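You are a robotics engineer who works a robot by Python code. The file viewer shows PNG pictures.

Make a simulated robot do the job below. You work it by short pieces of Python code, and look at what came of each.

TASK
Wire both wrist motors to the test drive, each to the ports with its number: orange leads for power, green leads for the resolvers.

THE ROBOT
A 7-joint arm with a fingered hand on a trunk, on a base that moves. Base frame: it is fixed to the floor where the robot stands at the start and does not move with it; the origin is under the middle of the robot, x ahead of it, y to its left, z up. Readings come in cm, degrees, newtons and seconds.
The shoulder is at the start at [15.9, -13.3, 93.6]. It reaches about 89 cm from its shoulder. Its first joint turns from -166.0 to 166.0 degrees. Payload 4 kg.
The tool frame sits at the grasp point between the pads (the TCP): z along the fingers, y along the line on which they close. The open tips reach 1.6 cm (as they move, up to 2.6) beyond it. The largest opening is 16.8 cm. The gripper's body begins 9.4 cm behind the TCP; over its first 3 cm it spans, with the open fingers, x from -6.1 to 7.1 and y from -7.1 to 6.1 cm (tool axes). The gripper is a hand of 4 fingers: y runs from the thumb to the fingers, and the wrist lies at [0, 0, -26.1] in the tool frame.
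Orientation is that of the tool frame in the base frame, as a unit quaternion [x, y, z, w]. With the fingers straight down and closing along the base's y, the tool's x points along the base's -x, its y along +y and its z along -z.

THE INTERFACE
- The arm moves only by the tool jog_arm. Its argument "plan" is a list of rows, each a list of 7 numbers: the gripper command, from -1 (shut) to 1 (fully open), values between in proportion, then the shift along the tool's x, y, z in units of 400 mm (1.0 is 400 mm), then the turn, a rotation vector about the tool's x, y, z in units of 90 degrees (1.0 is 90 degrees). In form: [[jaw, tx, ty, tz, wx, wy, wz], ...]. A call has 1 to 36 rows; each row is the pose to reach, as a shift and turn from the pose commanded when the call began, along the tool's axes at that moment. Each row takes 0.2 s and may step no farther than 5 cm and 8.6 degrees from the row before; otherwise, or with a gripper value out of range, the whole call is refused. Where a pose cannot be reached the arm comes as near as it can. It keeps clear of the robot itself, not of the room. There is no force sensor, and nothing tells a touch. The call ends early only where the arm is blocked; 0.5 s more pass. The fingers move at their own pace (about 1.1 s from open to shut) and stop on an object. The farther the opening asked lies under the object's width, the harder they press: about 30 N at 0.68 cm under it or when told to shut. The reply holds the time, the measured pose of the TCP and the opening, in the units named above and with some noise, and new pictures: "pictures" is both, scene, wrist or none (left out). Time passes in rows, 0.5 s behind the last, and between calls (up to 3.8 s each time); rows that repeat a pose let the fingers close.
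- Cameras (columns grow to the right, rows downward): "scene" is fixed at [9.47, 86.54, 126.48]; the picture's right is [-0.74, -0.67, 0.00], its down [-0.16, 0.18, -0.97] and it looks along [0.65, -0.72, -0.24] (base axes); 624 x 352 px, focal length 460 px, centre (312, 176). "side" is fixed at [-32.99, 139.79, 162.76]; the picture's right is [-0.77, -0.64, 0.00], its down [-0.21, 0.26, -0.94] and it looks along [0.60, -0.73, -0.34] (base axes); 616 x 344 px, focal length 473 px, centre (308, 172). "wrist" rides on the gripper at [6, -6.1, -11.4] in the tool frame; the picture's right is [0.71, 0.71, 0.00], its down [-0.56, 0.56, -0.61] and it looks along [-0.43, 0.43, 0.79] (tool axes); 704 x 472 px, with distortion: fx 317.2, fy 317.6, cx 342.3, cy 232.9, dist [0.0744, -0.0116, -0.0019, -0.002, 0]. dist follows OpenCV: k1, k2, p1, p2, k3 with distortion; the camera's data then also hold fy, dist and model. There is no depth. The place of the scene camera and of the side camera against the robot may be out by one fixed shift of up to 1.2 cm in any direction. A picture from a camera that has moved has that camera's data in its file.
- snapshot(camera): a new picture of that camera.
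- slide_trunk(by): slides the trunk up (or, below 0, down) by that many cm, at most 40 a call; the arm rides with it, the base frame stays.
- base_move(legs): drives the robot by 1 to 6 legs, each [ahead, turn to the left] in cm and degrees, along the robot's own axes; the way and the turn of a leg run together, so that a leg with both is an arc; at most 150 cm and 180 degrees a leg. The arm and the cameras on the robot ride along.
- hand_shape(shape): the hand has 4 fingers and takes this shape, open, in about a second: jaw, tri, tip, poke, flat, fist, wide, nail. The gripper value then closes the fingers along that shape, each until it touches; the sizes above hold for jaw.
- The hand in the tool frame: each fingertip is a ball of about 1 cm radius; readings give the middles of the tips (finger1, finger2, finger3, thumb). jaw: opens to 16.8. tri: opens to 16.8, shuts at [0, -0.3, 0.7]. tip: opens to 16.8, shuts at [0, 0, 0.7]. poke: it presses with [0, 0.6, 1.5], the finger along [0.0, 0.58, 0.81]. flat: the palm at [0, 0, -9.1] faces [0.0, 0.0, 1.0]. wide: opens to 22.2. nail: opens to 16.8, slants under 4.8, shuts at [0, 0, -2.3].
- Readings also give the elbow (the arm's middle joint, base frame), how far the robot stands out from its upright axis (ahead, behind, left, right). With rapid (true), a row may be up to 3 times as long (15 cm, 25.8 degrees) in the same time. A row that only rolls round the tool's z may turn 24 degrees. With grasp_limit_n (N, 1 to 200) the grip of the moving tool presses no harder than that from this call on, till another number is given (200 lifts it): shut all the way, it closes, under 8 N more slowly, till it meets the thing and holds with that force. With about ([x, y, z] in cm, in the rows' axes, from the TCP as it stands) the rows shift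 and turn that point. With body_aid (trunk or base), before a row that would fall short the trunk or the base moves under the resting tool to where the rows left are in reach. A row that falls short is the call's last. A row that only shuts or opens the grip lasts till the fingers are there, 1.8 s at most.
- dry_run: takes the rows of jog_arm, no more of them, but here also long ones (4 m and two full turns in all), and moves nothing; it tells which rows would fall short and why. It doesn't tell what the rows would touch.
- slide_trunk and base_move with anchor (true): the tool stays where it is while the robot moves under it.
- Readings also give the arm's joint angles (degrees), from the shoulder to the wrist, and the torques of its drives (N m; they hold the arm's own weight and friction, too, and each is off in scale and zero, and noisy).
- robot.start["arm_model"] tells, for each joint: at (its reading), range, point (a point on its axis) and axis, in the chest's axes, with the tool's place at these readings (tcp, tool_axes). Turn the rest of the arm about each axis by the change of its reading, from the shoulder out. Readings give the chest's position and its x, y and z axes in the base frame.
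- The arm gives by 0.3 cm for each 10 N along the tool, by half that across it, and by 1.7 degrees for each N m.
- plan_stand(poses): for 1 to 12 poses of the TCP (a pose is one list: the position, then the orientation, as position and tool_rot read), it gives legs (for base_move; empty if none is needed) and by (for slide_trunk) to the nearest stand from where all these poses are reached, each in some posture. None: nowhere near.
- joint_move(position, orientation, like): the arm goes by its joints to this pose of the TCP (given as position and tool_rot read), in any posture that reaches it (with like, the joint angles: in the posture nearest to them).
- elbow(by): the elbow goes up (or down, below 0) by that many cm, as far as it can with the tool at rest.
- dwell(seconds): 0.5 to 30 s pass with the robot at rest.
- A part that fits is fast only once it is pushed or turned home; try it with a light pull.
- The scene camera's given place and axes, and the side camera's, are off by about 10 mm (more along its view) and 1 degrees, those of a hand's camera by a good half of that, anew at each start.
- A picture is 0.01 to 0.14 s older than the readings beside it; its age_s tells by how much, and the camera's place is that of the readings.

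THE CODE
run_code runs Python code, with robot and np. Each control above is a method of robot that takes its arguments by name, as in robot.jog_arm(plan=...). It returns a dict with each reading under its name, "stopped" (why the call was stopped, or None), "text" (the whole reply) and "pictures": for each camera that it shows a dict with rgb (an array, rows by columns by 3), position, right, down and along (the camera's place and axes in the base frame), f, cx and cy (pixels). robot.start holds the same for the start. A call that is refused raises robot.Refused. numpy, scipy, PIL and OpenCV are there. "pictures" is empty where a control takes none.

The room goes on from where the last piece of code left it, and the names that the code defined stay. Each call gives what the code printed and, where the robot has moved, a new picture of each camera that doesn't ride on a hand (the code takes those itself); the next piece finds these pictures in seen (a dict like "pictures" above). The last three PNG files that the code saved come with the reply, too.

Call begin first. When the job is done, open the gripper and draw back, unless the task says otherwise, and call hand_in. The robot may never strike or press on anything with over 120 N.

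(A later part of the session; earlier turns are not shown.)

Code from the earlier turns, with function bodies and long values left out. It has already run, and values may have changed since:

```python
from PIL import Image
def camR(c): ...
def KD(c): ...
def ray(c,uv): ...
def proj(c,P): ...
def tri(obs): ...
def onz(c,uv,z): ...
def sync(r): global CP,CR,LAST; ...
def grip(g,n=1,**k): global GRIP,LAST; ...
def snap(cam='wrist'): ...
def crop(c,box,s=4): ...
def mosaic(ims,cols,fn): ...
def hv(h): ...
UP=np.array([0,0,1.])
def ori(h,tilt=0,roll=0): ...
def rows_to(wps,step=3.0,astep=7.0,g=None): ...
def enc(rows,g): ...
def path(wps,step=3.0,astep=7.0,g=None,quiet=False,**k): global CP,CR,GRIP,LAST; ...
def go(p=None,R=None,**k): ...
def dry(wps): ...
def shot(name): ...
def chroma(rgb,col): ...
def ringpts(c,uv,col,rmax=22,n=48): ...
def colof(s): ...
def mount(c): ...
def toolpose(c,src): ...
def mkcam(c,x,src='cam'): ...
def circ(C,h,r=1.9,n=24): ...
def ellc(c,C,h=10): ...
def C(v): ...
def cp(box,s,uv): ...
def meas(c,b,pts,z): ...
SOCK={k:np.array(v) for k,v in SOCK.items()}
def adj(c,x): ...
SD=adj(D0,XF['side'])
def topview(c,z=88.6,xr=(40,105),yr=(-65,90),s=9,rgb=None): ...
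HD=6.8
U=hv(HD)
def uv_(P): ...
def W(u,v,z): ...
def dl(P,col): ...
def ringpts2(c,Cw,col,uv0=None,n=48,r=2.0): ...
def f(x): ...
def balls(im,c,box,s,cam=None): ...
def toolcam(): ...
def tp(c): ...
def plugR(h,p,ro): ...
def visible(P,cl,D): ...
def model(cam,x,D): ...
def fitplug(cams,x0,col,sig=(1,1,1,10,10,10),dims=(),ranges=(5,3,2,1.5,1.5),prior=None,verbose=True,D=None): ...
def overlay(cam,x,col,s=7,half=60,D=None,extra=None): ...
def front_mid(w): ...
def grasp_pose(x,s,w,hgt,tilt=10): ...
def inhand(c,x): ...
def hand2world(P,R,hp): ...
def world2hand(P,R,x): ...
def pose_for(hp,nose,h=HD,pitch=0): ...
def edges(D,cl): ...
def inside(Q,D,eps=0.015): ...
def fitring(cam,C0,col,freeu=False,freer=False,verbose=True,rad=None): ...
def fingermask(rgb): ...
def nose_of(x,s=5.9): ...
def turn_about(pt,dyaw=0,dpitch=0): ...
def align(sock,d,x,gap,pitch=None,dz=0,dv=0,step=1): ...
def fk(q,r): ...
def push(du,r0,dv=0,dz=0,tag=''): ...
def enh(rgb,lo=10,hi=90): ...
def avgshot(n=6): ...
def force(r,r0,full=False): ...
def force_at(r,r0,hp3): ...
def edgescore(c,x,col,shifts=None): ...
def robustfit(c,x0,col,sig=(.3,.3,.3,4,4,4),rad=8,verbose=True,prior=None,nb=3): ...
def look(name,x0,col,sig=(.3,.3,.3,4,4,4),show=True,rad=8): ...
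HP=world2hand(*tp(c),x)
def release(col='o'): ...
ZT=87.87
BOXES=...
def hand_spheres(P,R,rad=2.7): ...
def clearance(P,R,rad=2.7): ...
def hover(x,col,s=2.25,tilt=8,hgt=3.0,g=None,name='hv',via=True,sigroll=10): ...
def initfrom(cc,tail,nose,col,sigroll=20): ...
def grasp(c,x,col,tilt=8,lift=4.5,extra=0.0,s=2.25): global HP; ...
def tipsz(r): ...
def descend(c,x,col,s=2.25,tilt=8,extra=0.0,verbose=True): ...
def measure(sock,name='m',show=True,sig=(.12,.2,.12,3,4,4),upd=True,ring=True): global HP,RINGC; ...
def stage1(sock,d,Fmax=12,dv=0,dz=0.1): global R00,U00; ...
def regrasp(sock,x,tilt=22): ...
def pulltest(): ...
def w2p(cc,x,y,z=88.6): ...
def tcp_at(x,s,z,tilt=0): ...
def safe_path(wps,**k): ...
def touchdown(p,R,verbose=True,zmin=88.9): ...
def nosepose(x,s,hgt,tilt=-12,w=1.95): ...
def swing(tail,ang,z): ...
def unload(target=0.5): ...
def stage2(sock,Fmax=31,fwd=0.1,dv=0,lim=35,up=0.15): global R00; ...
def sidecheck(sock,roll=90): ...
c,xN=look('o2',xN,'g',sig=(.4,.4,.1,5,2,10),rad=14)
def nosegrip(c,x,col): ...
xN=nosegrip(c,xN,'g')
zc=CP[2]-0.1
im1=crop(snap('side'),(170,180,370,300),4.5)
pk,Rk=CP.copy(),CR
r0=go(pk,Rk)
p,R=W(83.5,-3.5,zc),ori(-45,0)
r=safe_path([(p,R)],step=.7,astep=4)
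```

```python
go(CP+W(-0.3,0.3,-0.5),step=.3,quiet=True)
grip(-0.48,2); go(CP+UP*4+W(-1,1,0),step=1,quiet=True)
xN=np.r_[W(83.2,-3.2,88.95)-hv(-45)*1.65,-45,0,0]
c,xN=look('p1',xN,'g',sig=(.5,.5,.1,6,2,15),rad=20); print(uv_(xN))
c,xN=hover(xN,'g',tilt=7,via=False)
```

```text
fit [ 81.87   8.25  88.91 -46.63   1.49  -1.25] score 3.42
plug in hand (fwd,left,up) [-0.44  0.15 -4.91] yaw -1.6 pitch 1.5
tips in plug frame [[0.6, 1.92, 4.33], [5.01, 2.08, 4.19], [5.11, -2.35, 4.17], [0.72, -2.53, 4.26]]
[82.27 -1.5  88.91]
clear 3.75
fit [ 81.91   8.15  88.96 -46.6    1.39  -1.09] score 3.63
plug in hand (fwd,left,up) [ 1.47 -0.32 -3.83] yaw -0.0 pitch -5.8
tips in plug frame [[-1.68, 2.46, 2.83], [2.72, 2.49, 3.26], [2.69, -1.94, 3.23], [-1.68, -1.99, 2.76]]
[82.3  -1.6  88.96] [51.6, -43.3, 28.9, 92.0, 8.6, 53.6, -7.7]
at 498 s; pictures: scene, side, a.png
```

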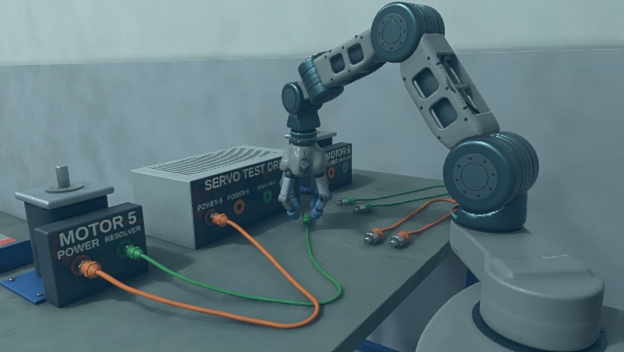

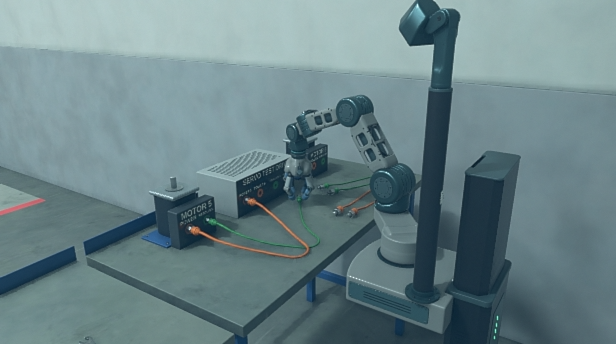

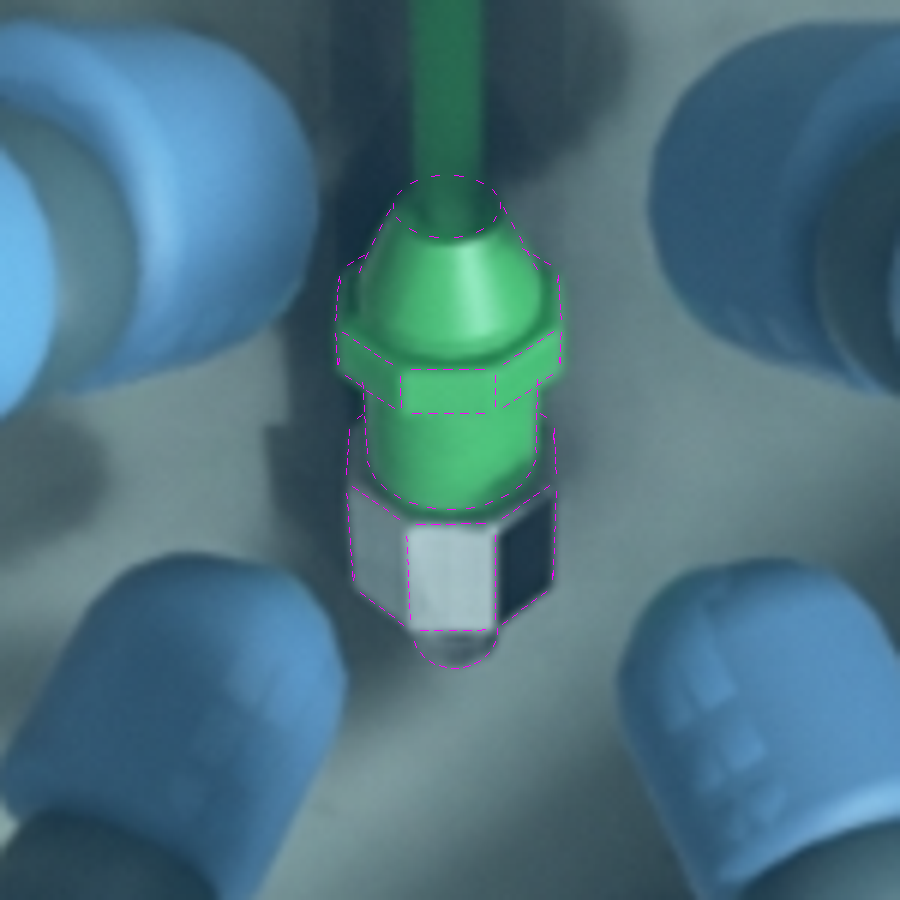

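```python
c,x=grasp(c,xN,'g',tilt=7,lift=4.0,s=2.1)
Image.open('a.png').save('b.png')
p,R=pose_for(HP,SOCK['r5']-U*2.8,pitch=4); print(uv_(p),uv_(CP),clearance(p+U*3.5,R,2.45))
safe_path([(p,R)],step=1,astep=4)
d,x,c=measure('r5'); im1=c['im']; crop(c,(150,200,550,472),4).save('c.png')
align('r5',d,x,1.2,pitch=4,dz=0.08); d,x,c=measure('r5')
mosaic([im1,c['im']],2,'a.png')
```

```text
F [ 0.14 -0.26  0.06] tips z [89.47 89.99 90.06 89.49]
F [ 0.25 -0.22 -0.47] tips z [89.24 89.76 89.83 89.26]
F [ 0.2  -0.23 -0.38] tips z [89.27 89.79 89.86 89.29]
F [-0.24 -0.27 -0.61] tips z [89.15 89.66 89.72 89.14]
F [ 0.74 -1.   -3.64] tips z [89.12 89.63 89.68 89.11]
fit [ 81.81   8.07  89.04 -46.7    0.73  -0.24] score 3.48
plug in hand (fwd,left,up) [ 1.89 -0.02 -1.25] yaw -0.0 pitch -6.3
tips in plug frame [[-1.84, 2.21, 0.11], [2.56, 2.25, 0.61], [2.52, -2.18, 0.64], [-1.85, -2.23, 0.09]]
1.67 [[1.41, -0.06, 0.62], [0.03, 2.09, 0.53], [-2.14, 0.02, 0.61], [-0.02, -1.37, 0.57]]
fit [ 81.79   8.2   92.75 -45.96   3.1   -1.83] score 2.05
plug in hand (fwd,left,up) [ 1.8  -0.04 -1.22] yaw 0.6 pitch -3.9
tips in plug frame [[-0.56, 1.01, 0.44], [1.92, 1.52, 0.72], [1.97, -1.48, 0.55], [-0.5, -0.93, 0.43]]
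before [ 1.89 -0.02 -1.25 -0.01 -6.3  -0.26] after [ 1.8  -0.04 -1.22  0.6  -3.93 -1.76]
[83.54  1.12 94.56] [80.84 -0.12 93.61] 0.09
at [82.97 11.   94.71] err [ 0.15 -0.01  0.15] [ 0.1  -0.11 -0.06] gap 1.67 q [53.3, -41.7, 29.8, 86.0, -2.7, 56.4, -54.2]
ring dv,dz,du,dr [ 0.1  -0.04 -0.    0.  ] n 63 rms 0.008
nose-ring u,v,z [-2.64  0.15  0.14] yaw 0.3 pitch 4.5 | hp [ 1.8  -0.02 -1.22  0.77 -3.5  -2.56] tool-cmd [0.16 0.22 0.07]
ring dv,dz,du,dr [ 0.11 -0.01  0.   -0.  ] n 19 rms 0.007
nose-ring u,v,z [-1.32  0.01  0.16] yaw 0.3 pitch 3.7 | hp [ 1.8  -0.03 -1.23  0.99 -3.56 -2.46] tool-cmd [0.04 0.22 0.21]
at 512 s; pictures: scene, side, b.png, c.png, a.png
```

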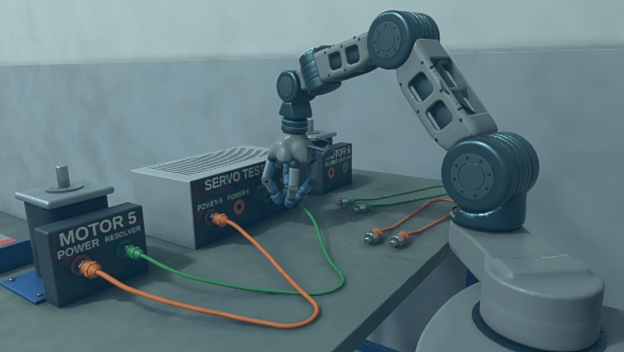

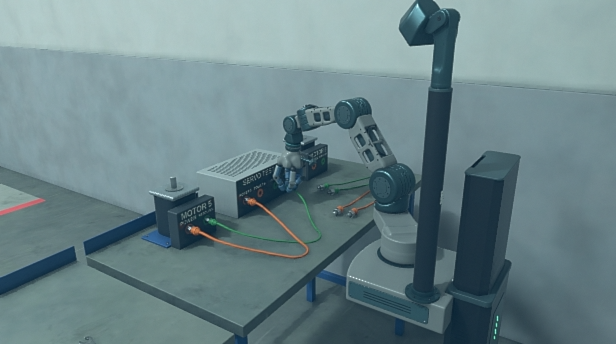

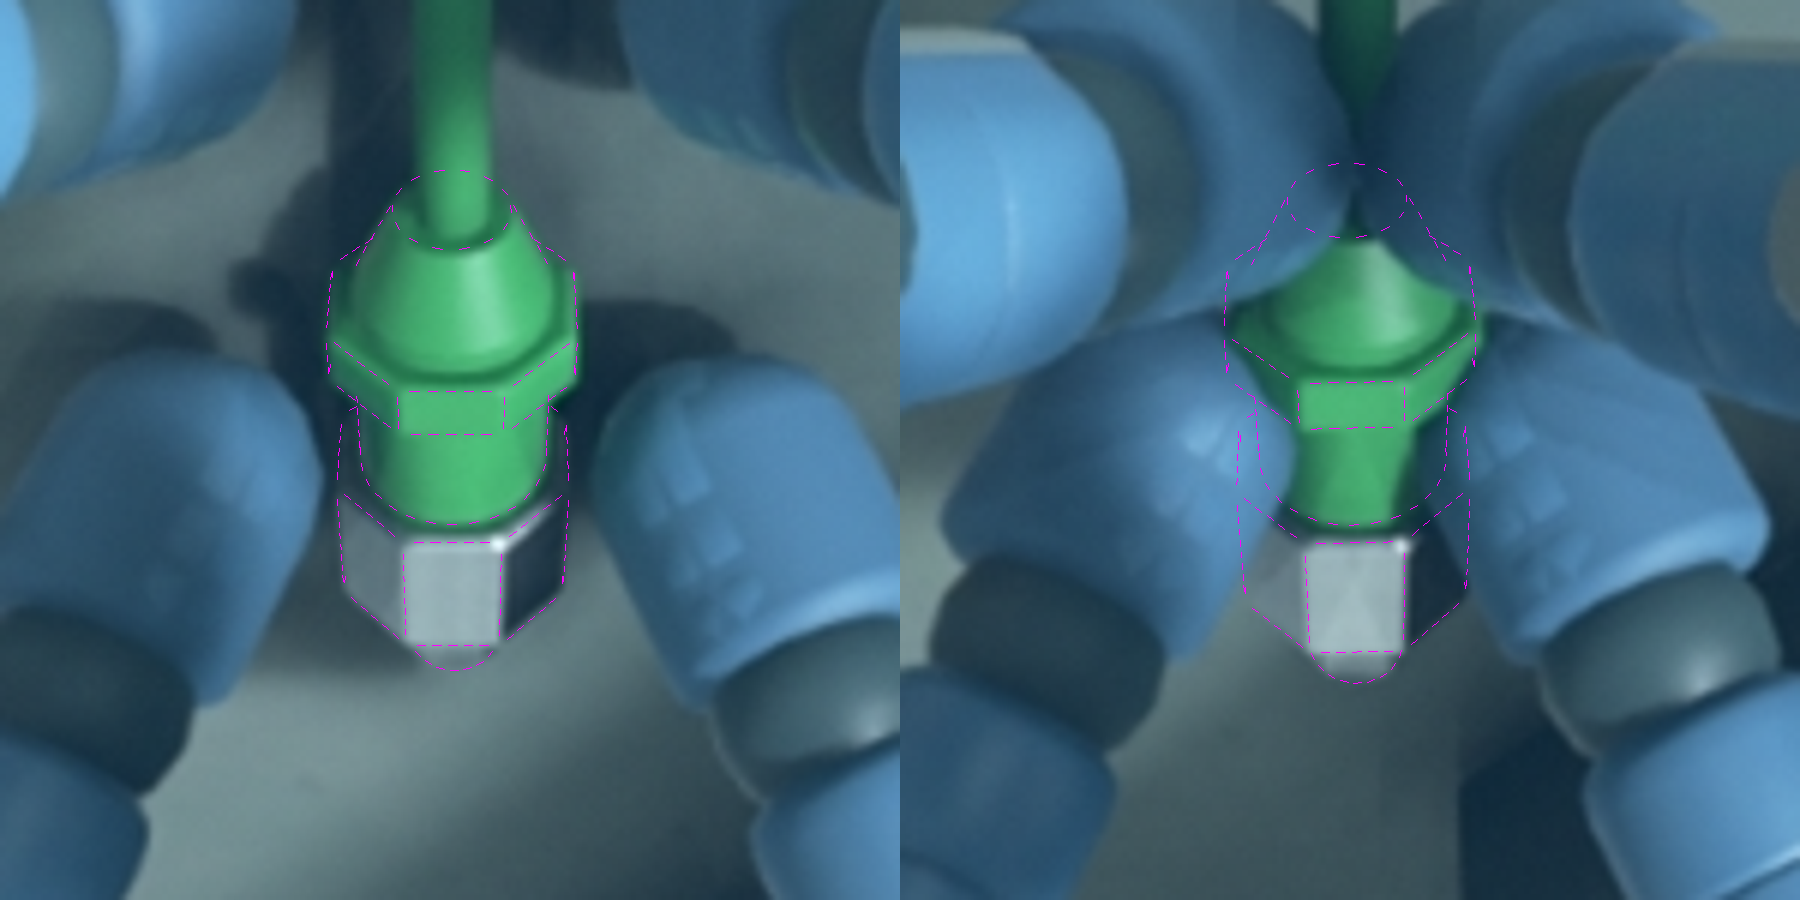

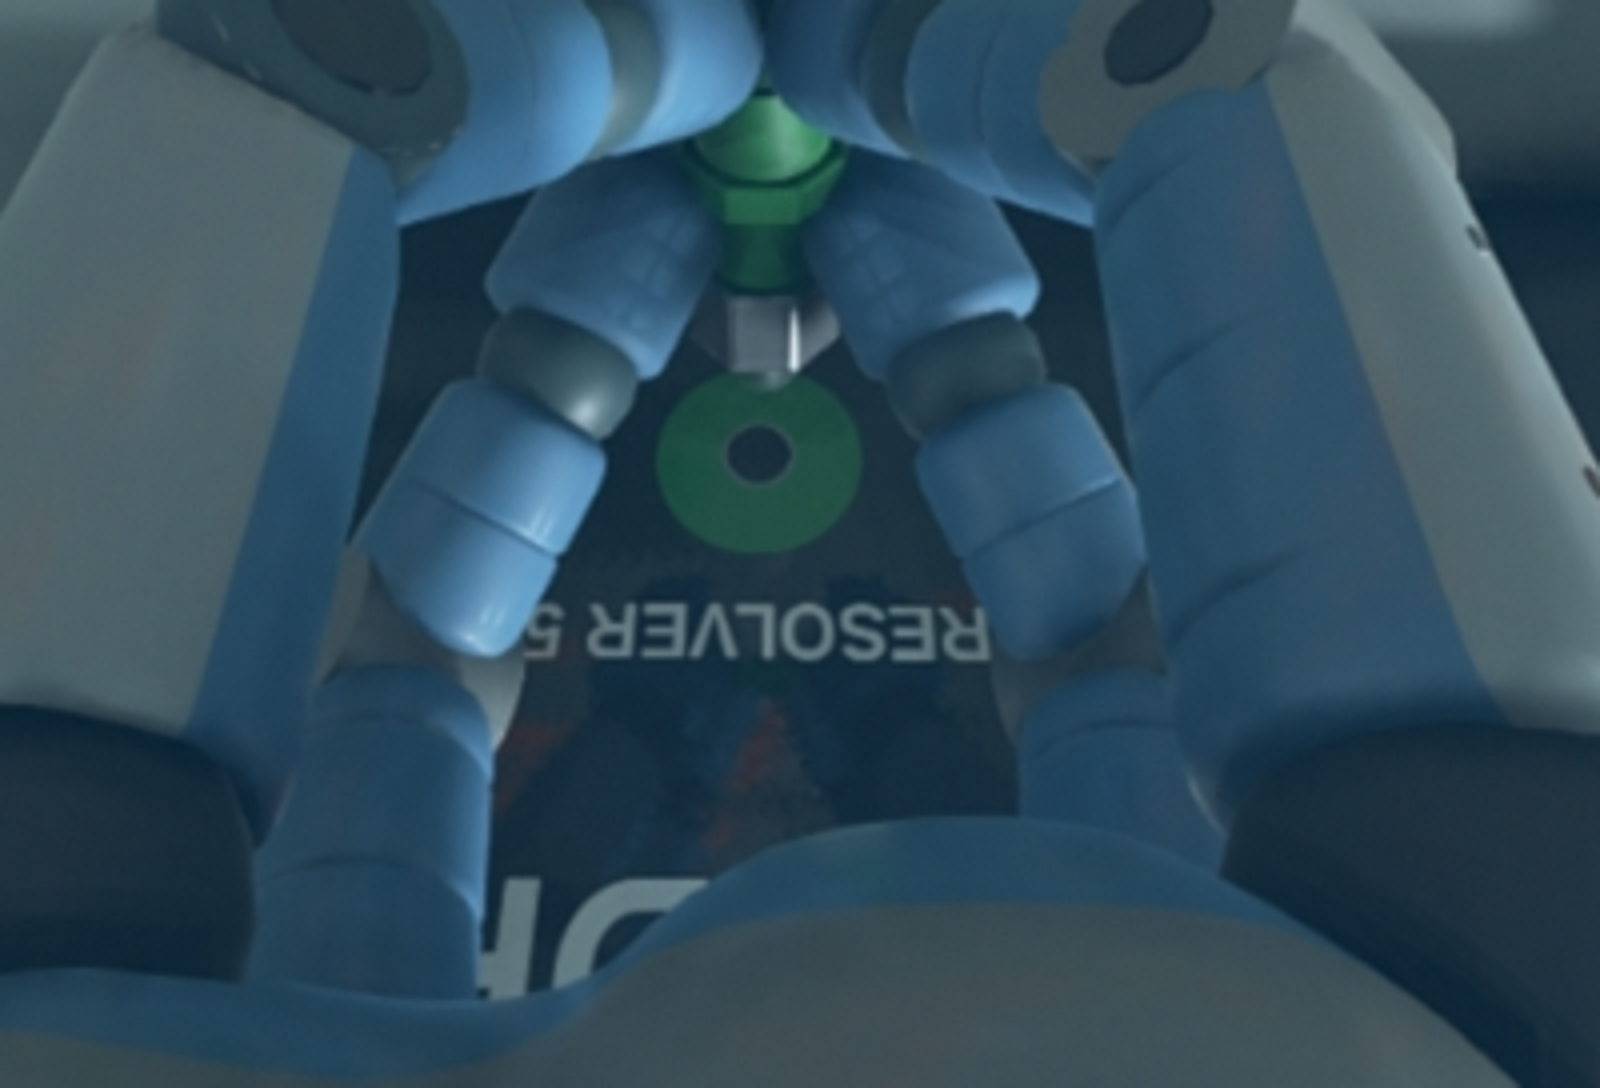

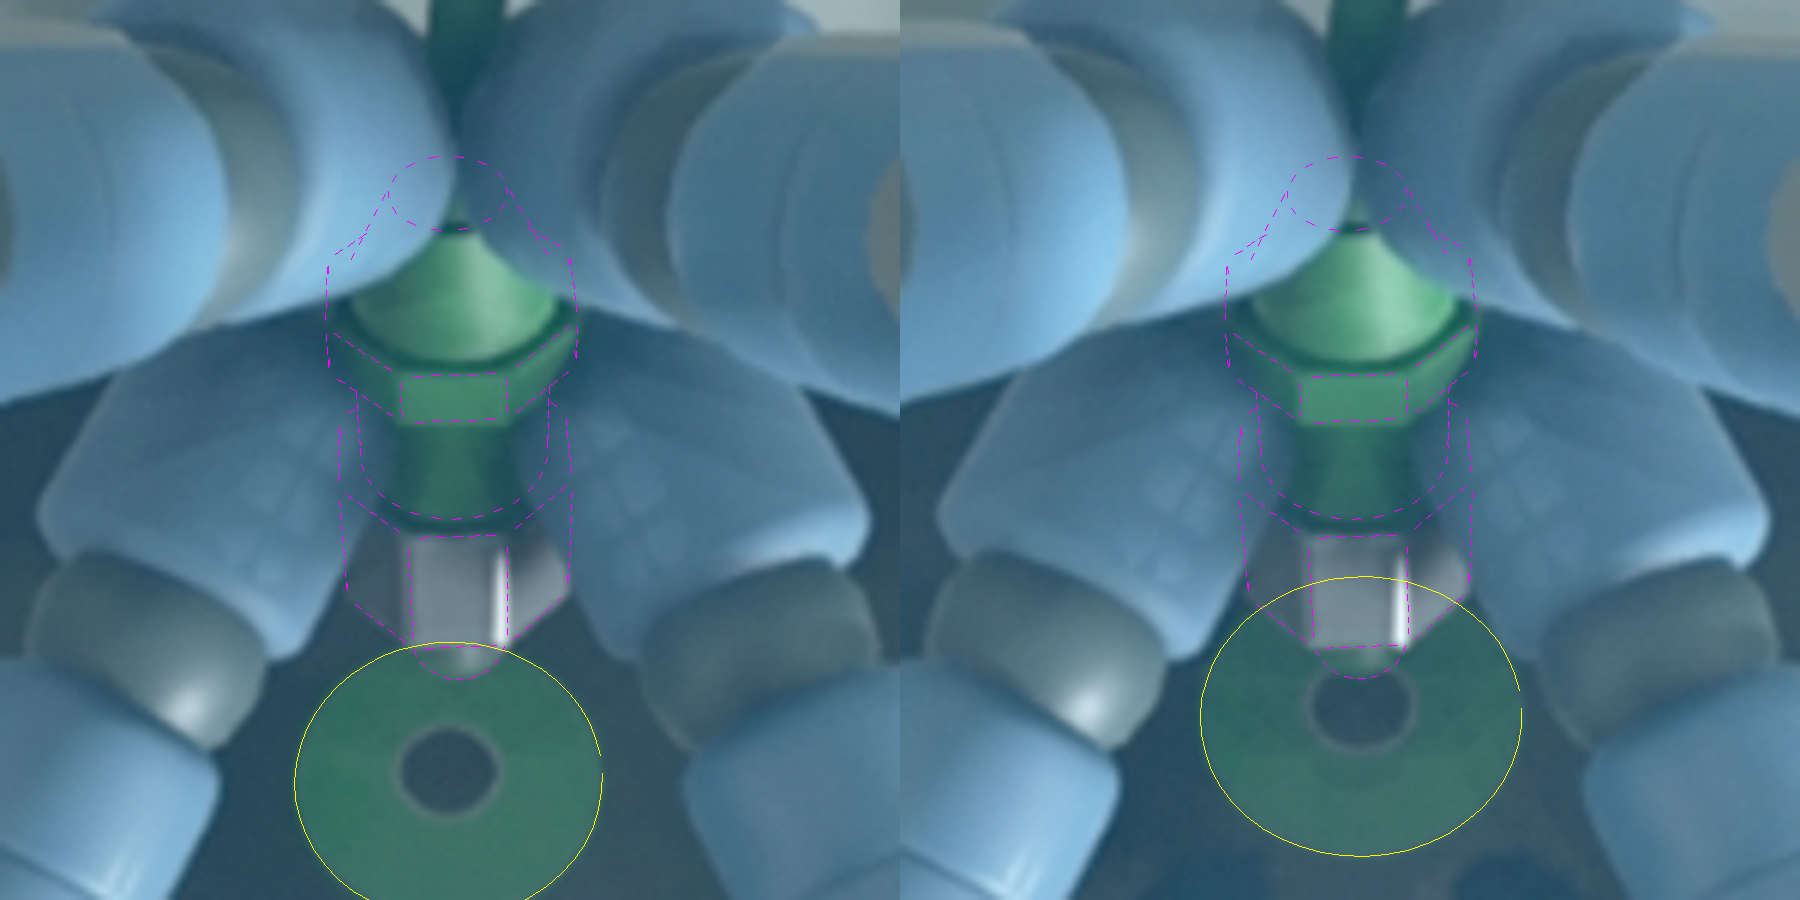

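```python
r=stage1('r5',d,Fmax=11,dz=0.1)
d,x,c=measure('r5',ring=False,upd=False)
```

```text
cmd u 86.01 lag [0.28 0.05 0.15] F [-0.42  0.28  0.2 ] tips [1.3  2.09 2.14 1.37]
 cmd u 86.18 lag [0.16 0.02 0.17] F [ 0.02 -0.04 -0.15] tips [1.3  2.09 2.14 1.37]
      depth -0.24
 cmd u 86.35 lag [ 0.16 -0.03  0.21] F [-0.54 -0.25  0.97] tips [1.3  2.09 2.14 1.37]
      depth -0.08
 cmd u 86.52 lag [ 0.03 -0.06  0.02] F [ 1.56 -0.84 -0.27] tips [1.3  2.09 2.14 1.37]
      depth -0.04
 cmd u 86.69 lag [0.02 0.02 0.17] F [ 3.77 -1.25 -0.6 ] tips [1.3  1.99 2.14 1.37]
      depth 0.12
 cmd u 86.86 lag [-0.   -0.06  0.15] F [ 6.65 -1.9  -0.72] tips [1.3  1.99 2.14 1.37]
      depth 0.27
 cmd u 87.03 lag [ 0.02 -0.02  0.2 ] F [ 6.2  -1.66 -0.81] tips [1.3  1.99 2.14 1.37]
      depth 0.46
 cmd u 87.20 lag [-0.1  -0.02  0.25] F [ 8.15 -1.82 -1.05] tips [1.3  1.99 2.14 1.37]
      depth 0.51
 cmd u 87.37 lag [-0.18  0.07  0.26] F [10.96 -1.61 -1.6 ] tips [1.3  1.99 2.14 1.37]
      depth 0.60
 cmd u 87.54 lag [-0.3   0.06  0.22] F [16.2  -2.05 -3.61] tips [1.3  1.99 2.14 1.37]
      depth 0.65
nose-ring u,v,z [0.9  0.04 0.08] yaw -0.0 pitch 4.6 | hp [ 1.78 -0.02 -1.22  0.83 -2.43 -1.29] tool-cmd [-0.26  0.16  0.15]
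at 518 s; pictures: scene, side, a.png
```

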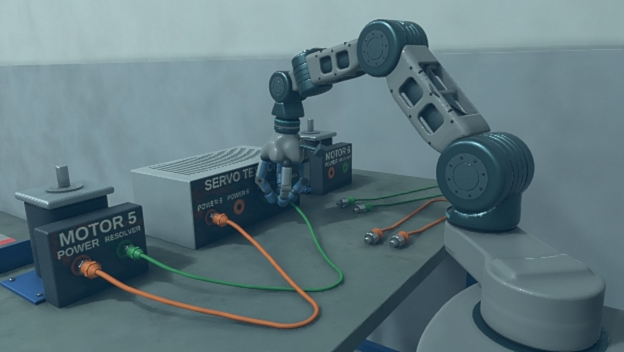

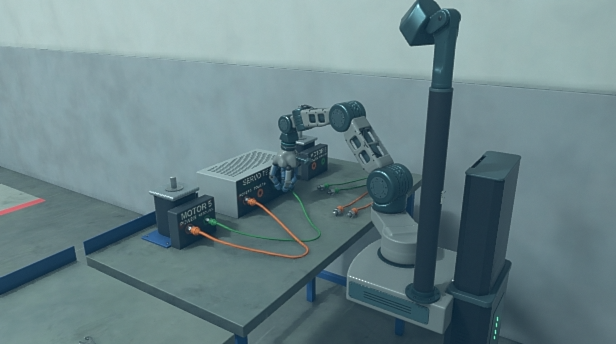

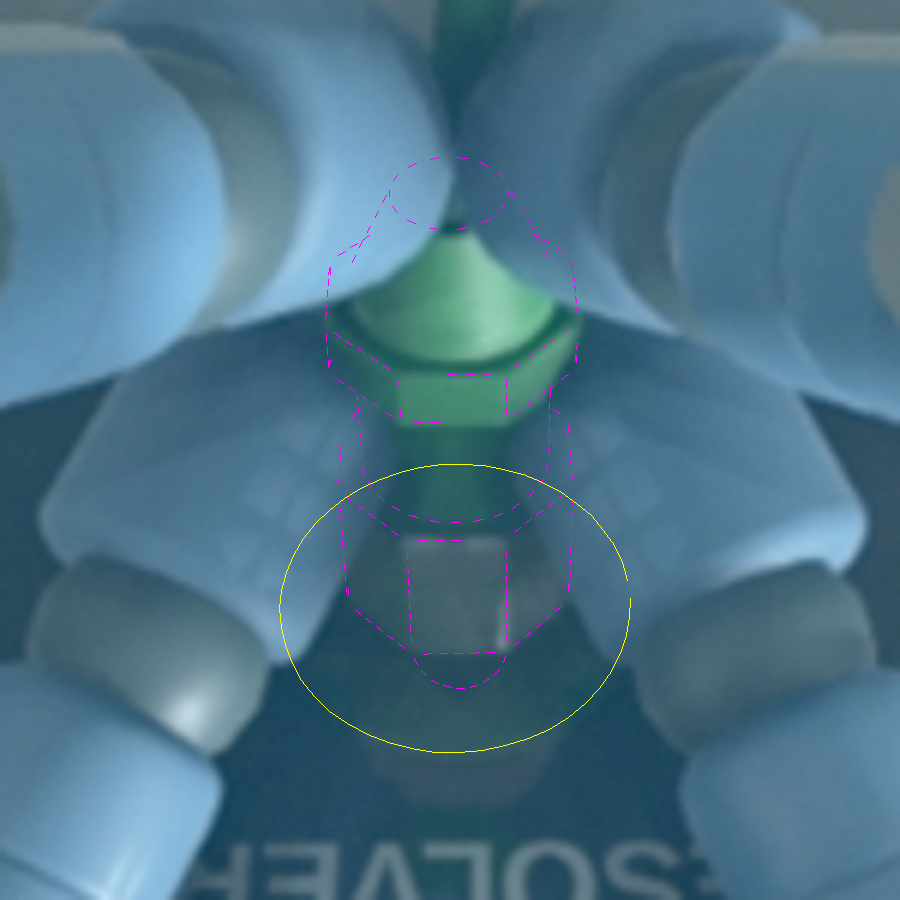

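```python
c,x=regrasp('r5',x)
```

```text
cmd u 86.96 lag [0.19 0.1  0.21] F [ 1.34 -0.94  1.45] tips [1.3  1.99 2.14 1.37]
fit [88.1  11.86 93.91  7.06  3.8   0.43] score 2.11
plug in hand (fwd,left,up) [ 2.    0.11 -1.24] yaw 1.1 pitch -3.9
tips in plug frame [[-2.06, 2.26, 0.24], [2.82, 2.42, 0.55], [2.56, -2.43, 0.62], [-2.06, -2.35, 0.22]]
after release [0.59 0.3  0.31]
clear 1.0 0.63
fit [88.1  11.69 93.84  7.21  2.95  0.26] score 2.27
plug in hand (fwd,left,up) [ 2.13 -0.09 -1.69] yaw 0.6 pitch -19.1
tips in plug frame [[-2.26, 2.41, -0.53], [2.19, 2.42, 0.95], [2.15, -2.23, 1.06], [-2.2, -2.19, -0.55]]
[0.58 0.13 0.18]
fit [87.92 11.63 93.74  7.25  3.29  0.44] score 2.25
plug in hand (fwd,left,up) [ 1.63 -0.08 -0.84] yaw 0.6 pitch -18.7
tips in plug frame [[-1.52, 2.4, -1.14], [2.93, 2.41, 0.3], [2.9, -2.24, 0.42], [-1.47, -2.21, -1.16]]
[0.39 0.1  0.1 ]
at 525 s; pictures: scene, side, a.png
```

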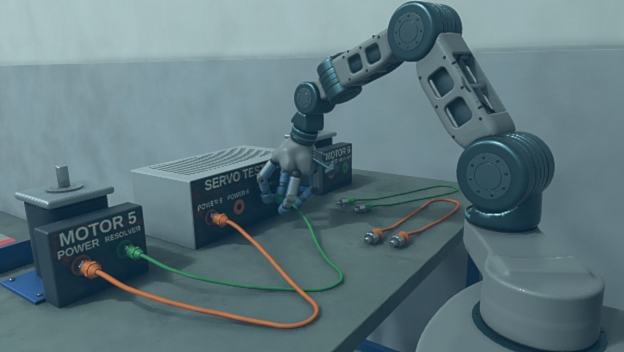

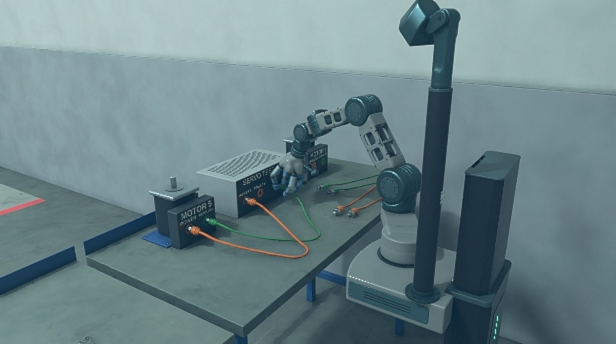

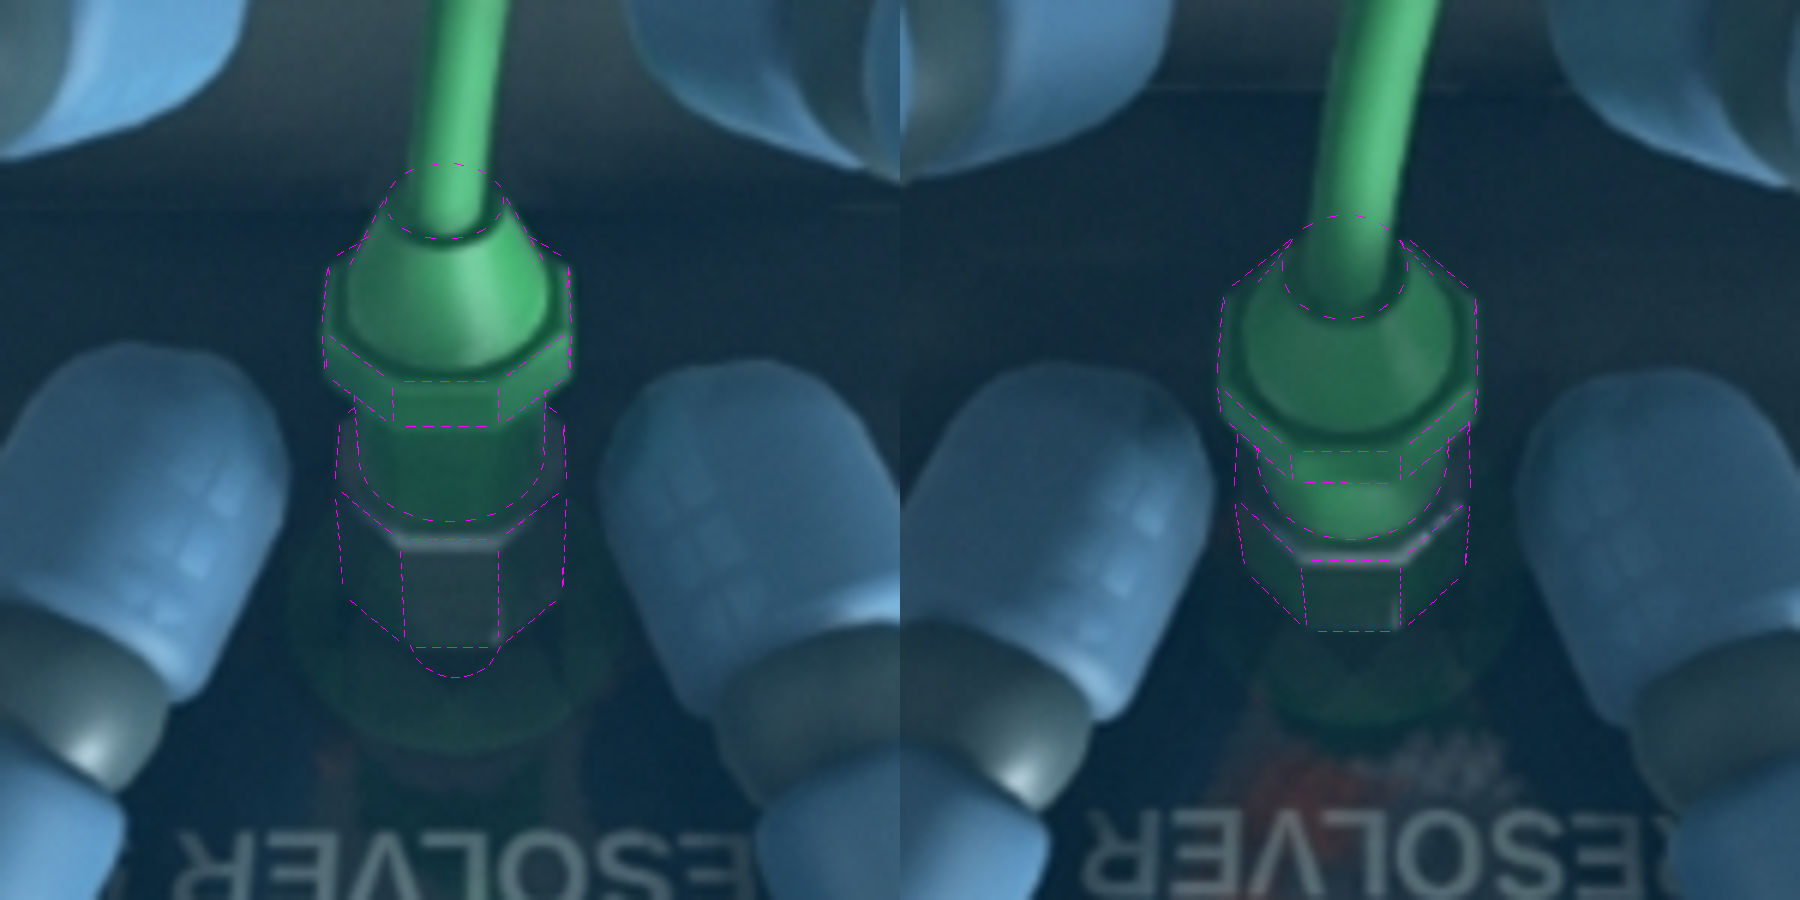

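```python
r=stage2('r5',fwd=0.0,dv=-0.07,up=0.08,Fmax=29)
```

```text
2.9 [[2.24, 0.0, 0.63], [0.01, 2.42, 0.69], [-2.33, 0.05, 0.7], [0.0, -2.33, 0.58]] [-0.94 -0.46 -0.15]
 cmd u 87.07 lag [0.16 0.15 0.25] F [ 1.3  -0.97 -0.43] tips [2.34 2.33 2.33 2.26]
2.39 [[1.5, -0.02, 0.41], [0.08, 2.04, 0.62], [-2.02, 0.05, 0.64], [-0.01, -1.38, 0.36]] [-3.84  0.04 -0.68]
 cmd u 87.27 lag [-0.    0.04  0.35] F [ 1.57 -0.91 -2.4 ] tips [1.5  2.04 2.02 1.38]
      moved 0.39
 cmd u 87.47 lag [-0.19  0.03  0.35] F [ 6.64 -1.7  -3.15] tips [1.5  2.04 2.02 1.38]
      moved 0.39
 cmd u 87.67 lag [-0.32  0.04  0.26] F [14.09 -2.92 -4.63] tips [1.5  2.04 2.02 1.38]
      moved 0.47
 cmd u 87.87 lag [-0.47  0.04  0.27] F [17.23 -3.15 -5.84] tips [1.5  2.04 2.02 1.38]
      moved 0.52
 cmd u 88.07 lag [-0.62  0.08  0.26] F [20.93 -3.39 -6.55] tips [1.5  2.04 2.02 1.38]
      moved 0.57
 cmd u 88.27 lag [-0.46  0.08  0.45] F [16.44 -2.98 -5.26] tips [1.5  2.04 2.02 1.38]
      moved 0.92
 cmd u 88.47 lag [-0.65  0.09  0.44] F [20.37 -2.98 -6.46] tips [1.5  2.04 2.02 1.38]
      moved 0.94
 cmd u 88.67 lag [-0.84  0.09  0.43] F [26.46 -4.22 -7.82] tips [1.5  2.04 2.02 1.38]
      moved 0.95
 cmd u 88.87 lag [-1.03  0.1   0.43] F [31.92 -3.91 -8.43] tips [1.5  2.04 2.02 1.38]
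      moved 0.96
at 532 s; pictures: scene, side
```

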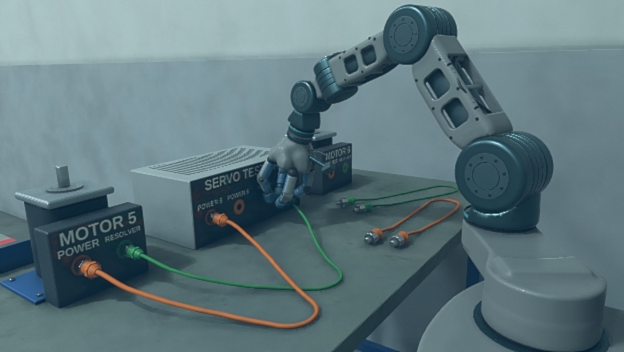

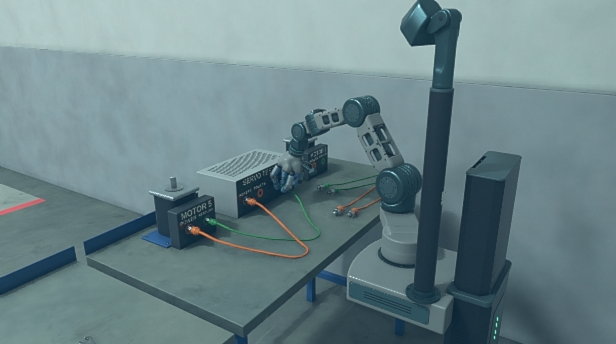

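```python
pulltest(); release('g'); sidecheck('r5')
safe_path([(W(78,8,110),ori(HD,5,45)),(W(63,20,118),ori(HD,0))],step=2.5)
print('wall',[uv_(onz(SD,np.array(p)/3,0)) for p in [(1225,915),(0,500),(430,635)]])
```

```text
cmd u 87.70 lag [0.08 0.12 0.45] F [-0.8  -0.51 -0.35] tips [1.5  2.04 2.02 1.38]
 cmd u 87.50 lag [0.25 0.11 0.44] F [-7.25 -0.22  0.38] tips [1.5  2.04 2.02 1.38]
 cmd u 87.35 lag [0.44 0.09 0.26] F [-12.48   0.34   1.35] tips [1.5  2.04 2.02 1.38]
pull moved 0.02
 cmd u 87.70 lag [0.1  0.09 0.26] F [-2.95 -0.41 -0.72] tips [1.5  2.04 2.02 1.38]
clear 2.4
fit [88.83 11.87 94.18  7.99  2.94  0.21] score 2.85
plug in hand (fwd,left,up) [ 2.07  3.23 -7.71] yaw 91.4 pitch -12.0
tips in plug frame [[1.57, 5.99, 6.98], [1.56, -1.81, 7.06], [-6.12, -1.64, 5.42], [-6.04, 6.27, 5.4]]
SEAT r5 [1.32 0.28 0.52] [7.99 2.94 0.21]
at [ 60.45  27.46 118.22] err [0.26 0.14 0.22] [-0.11 -0.32 -0.08] gap 9.2 q [52.0, -73.5, -8.5, 87.4, -0.6, 100.8, -23.4]
wall [array([ 60.83, -80.14,   0.  ]), array([529.34, -83.56,   0.  ]), array([297.98, -86.62,   0.  ])]
at 546 s; pictures: scene, side, a.png
```

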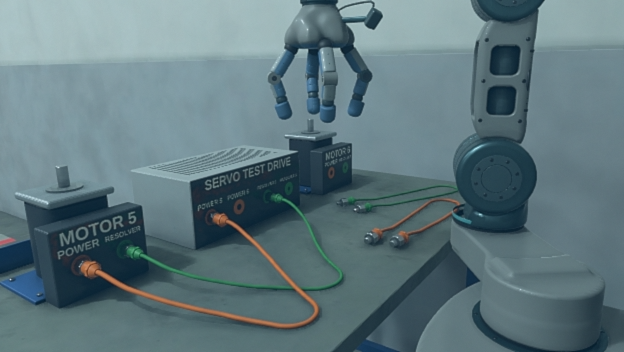

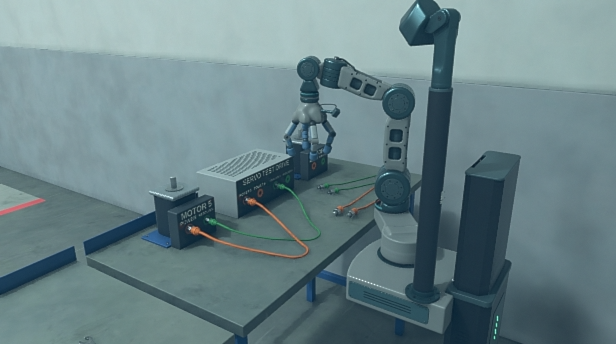

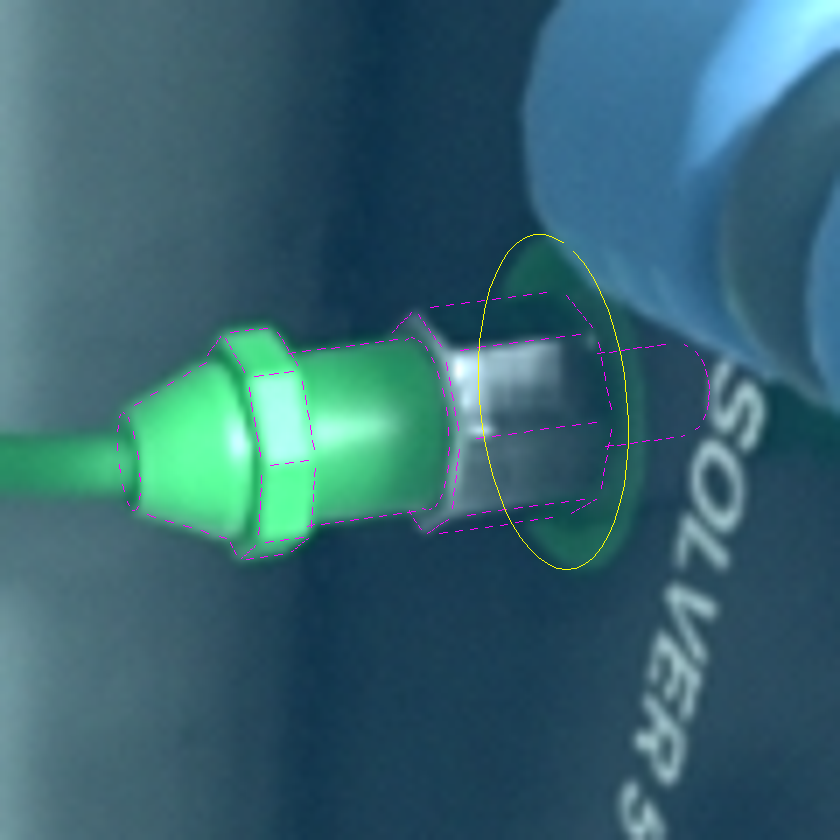

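```python
r=robot.base_move(legs=[[-21,0],[0,90.7],[-37,0],[0,-90]]); sync(r); print(r['robot x, y, heading'],uv_(r['robot x, y, heading'][:2]),r['stopped'])
b=uv_(r['robot x, y, heading'][:2])
r=robot.base_move(legs=[[float(22-b[0]),0]]); sync(r); print(r['robot x, y, heading'],uv_(r['robot x, y, heading'][:2]),r['stopped'])
r=robot.hand_shape(shape='wide'); GRIP=1.0
safe_path([(W(72,-18,116),ori(HD,-8))],step=2.5); c1=shot('q1')
safe_path([(W(72,-30,109),ori(HD,18))],step=2.5); c2=shot('q2')
safe_path([(W(72,-4,109),ori(HD,18))],step=2.5); c3=shot('q3')
topview(C(c1),z=88.7,xr=(48,100),yr=(-50,25),s=16).save('a.png')
mosaic([c2['rgb'],c3['rgb']],2,'b.png')
for c,s in [(c2,'m6p'),(c2,'m6r'),(c3,'p6'),(c3,'r6')]:
    print(s,end=' '); fitring(C(c),SOCK[s],colof(s)); fitring(C(c),SOCK[s],colof(s),freeu=True)
```

```text
[2.49, -13.17, 7.5] [  0.91 -13.37] None
[23.92, -10.36, 7.3] [ 22.53 -13.12] None
at [ 73.61  -9.19 116.08] err [-0.01  0.16  0.08] [ 0.27  0.3  -0.11] gap 22.07 q [45.9, -57.3, 11.7, 69.2, 6.6, 107.2, -39.4]
at [ 74.92 -21.16 109.01] err [-0.13  0.1   0.01] [0.18 0.38 0.19] gap 22.07 q [69.4, -65.0, -5.5, 105.5, -3.1, 62.3, -46.0]
at [ 71.89   4.64 109.05] err [-0.08  0.09  0.05] [ 0.11  0.43 -0.04] gap 22.07 q [35.5, -82.3, -5.8, 106.1, 30.7, 64.1, -27.0]
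m6p ring dv,dz,du,dr [ 0.04  0.28  0.   -0.01] n 72 rms 0.006
ring dv,dz,du,dr [ 0.06 -0.01  0.41 -0.  ] n 72 rms 0.006
m6r ring dv,dz,du,dr [ 0.05  0.28  0.   -0.01] n 72 rms 0.011
ring dv,dz,du,dr [-0.03 -0.02  0.41 -0.  ] n 72 rms 0.011
p6 ring dv,dz,du,dr [ 0.16  0.01 -0.    0.  ] n 68 rms 0.011
ring dv,dz,du,dr [ 0.13  0.05 -0.06 -0.  ] n 68 rms 0.011
r6 ring dv,dz,du,dr [ 0.15  0.04  0.   -0.  ] n 69 rms 0.009
ring dv,dz,du,dr [ 0.15 -0.    0.06 -0.  ] n 70 rms 0.010
at 567 s; pictures: scene, side, a.png, b.png
```

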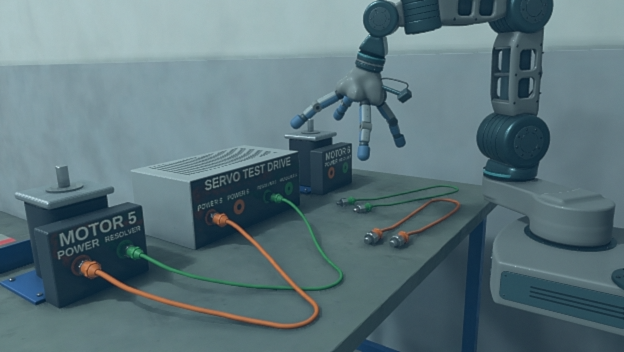

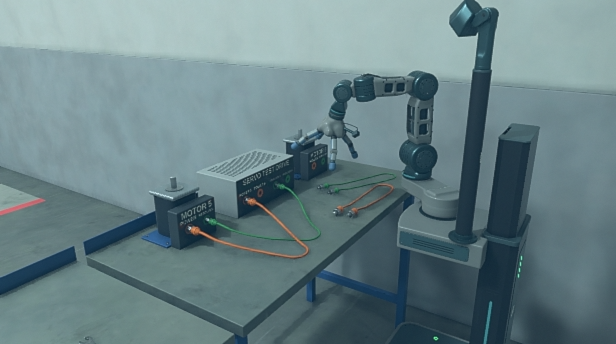

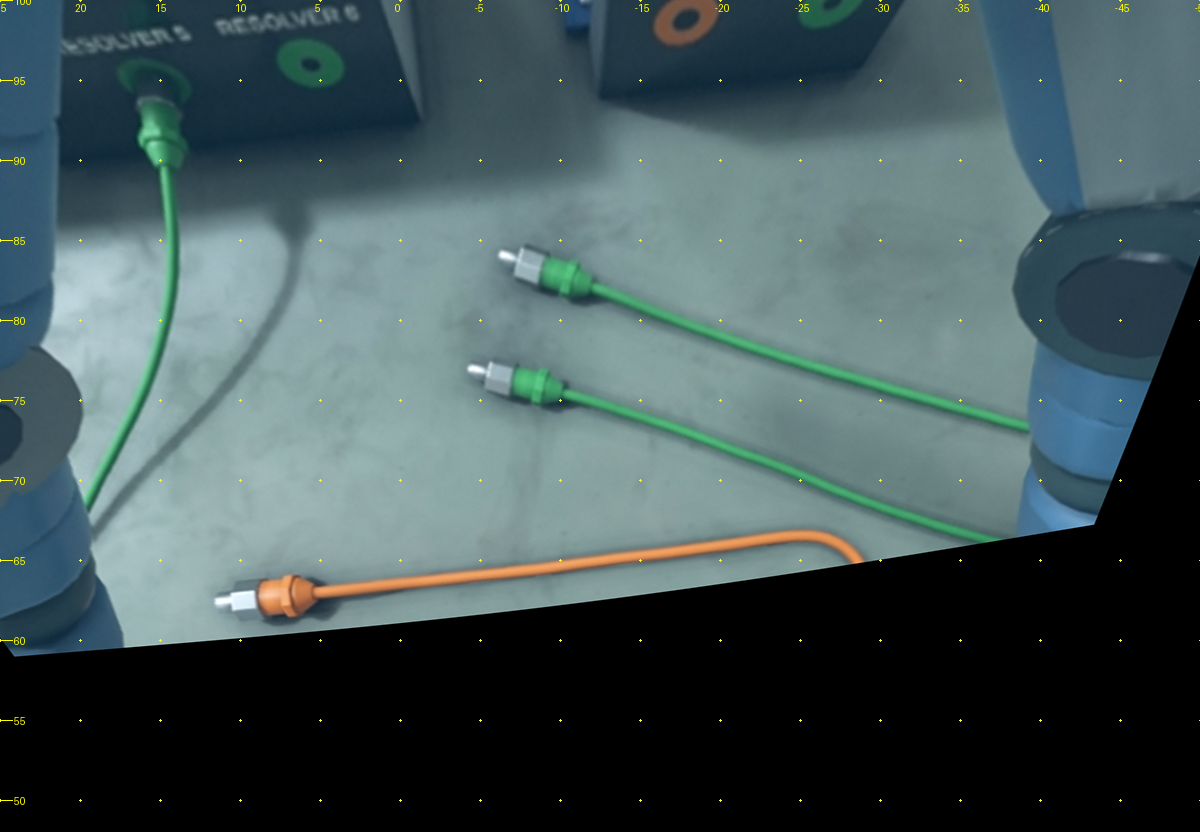

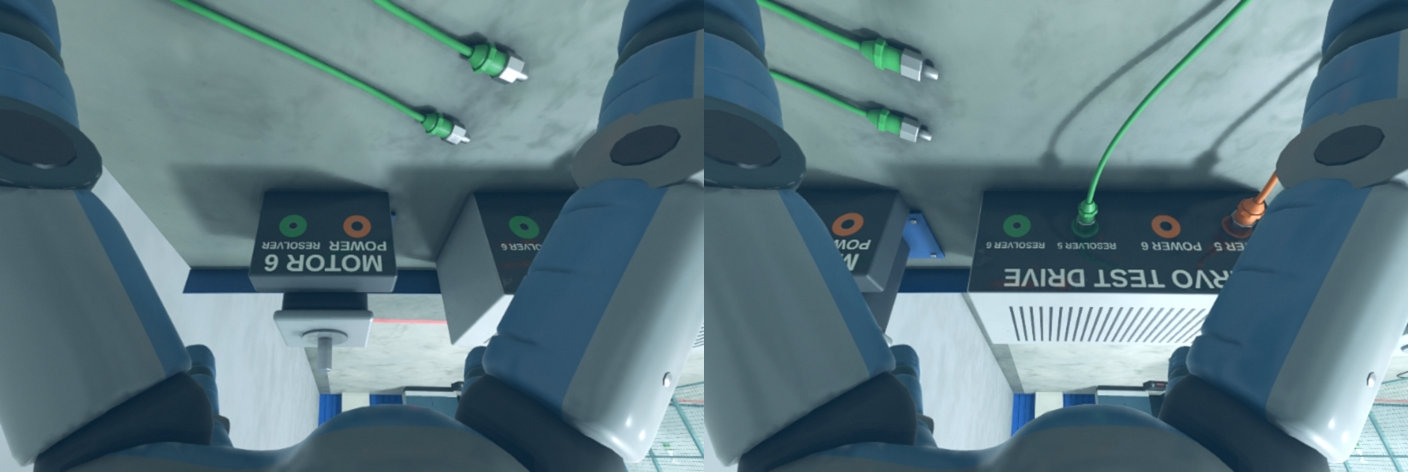

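```python
for s in ['m6p','m6r']:
    q=uv_(SOCK[s]); SOCK[s]=W(92.0,q[1],93.88)
BOXES[2]=(91.9,99,-40.4,-23.3,ZT+14)
cc=C('q1'); xG=initfrom(cc,w2p(cc,82,-12.1,88.7),w2p(cc,84.1,-6.2,88.7),'g')
r=robot.hand_shape(shape='jaw'); grip(-0.48)
p,R=grasp_pose(xG,2.1,1.75,10,7)
safe_path([(p,R)],step=2.2)
r=robot.elbow(by=10); sync(r); print(r['joint angles'])
c,xG=hover(xG,'g',tilt=7,via=False)
```

```text
init [ 81.1  -19.36  88.92] [69.7  -2.   -0.72] score 2.64
at [ 82.12 -11.44  99.33] err [-0.    0.08 -0.05] [-0.07  0.09  0.06] gap 4.3 q [56.5, -57.0, 22.9, 87.3, -15.3, 65.9, -92.6]
[39.9, -35.7, 14.8, 98.4, -14.6, 63.3, -98.2]
clear 5.91
fit [82.64 -9.62 88.9  70.51 -0.21  0.41] score 3.42
plug in hand (fwd,left,up) [ 1.45 -0.   -3.71] yaw 0.8 pitch -7.1
tips in plug frame [[-1.67, 2.26, 2.5], [2.73, 2.15, 3.1], [2.68, -2.18, 3.07], [-1.82, -2.23, 2.58]]
[ 80.92 -19.33  88.9 ] [40.8, -37.8, 20.7, 105.0, -10.1, 51.2, -102.2]
at 575 s; pictures: scene, side, a.png
```

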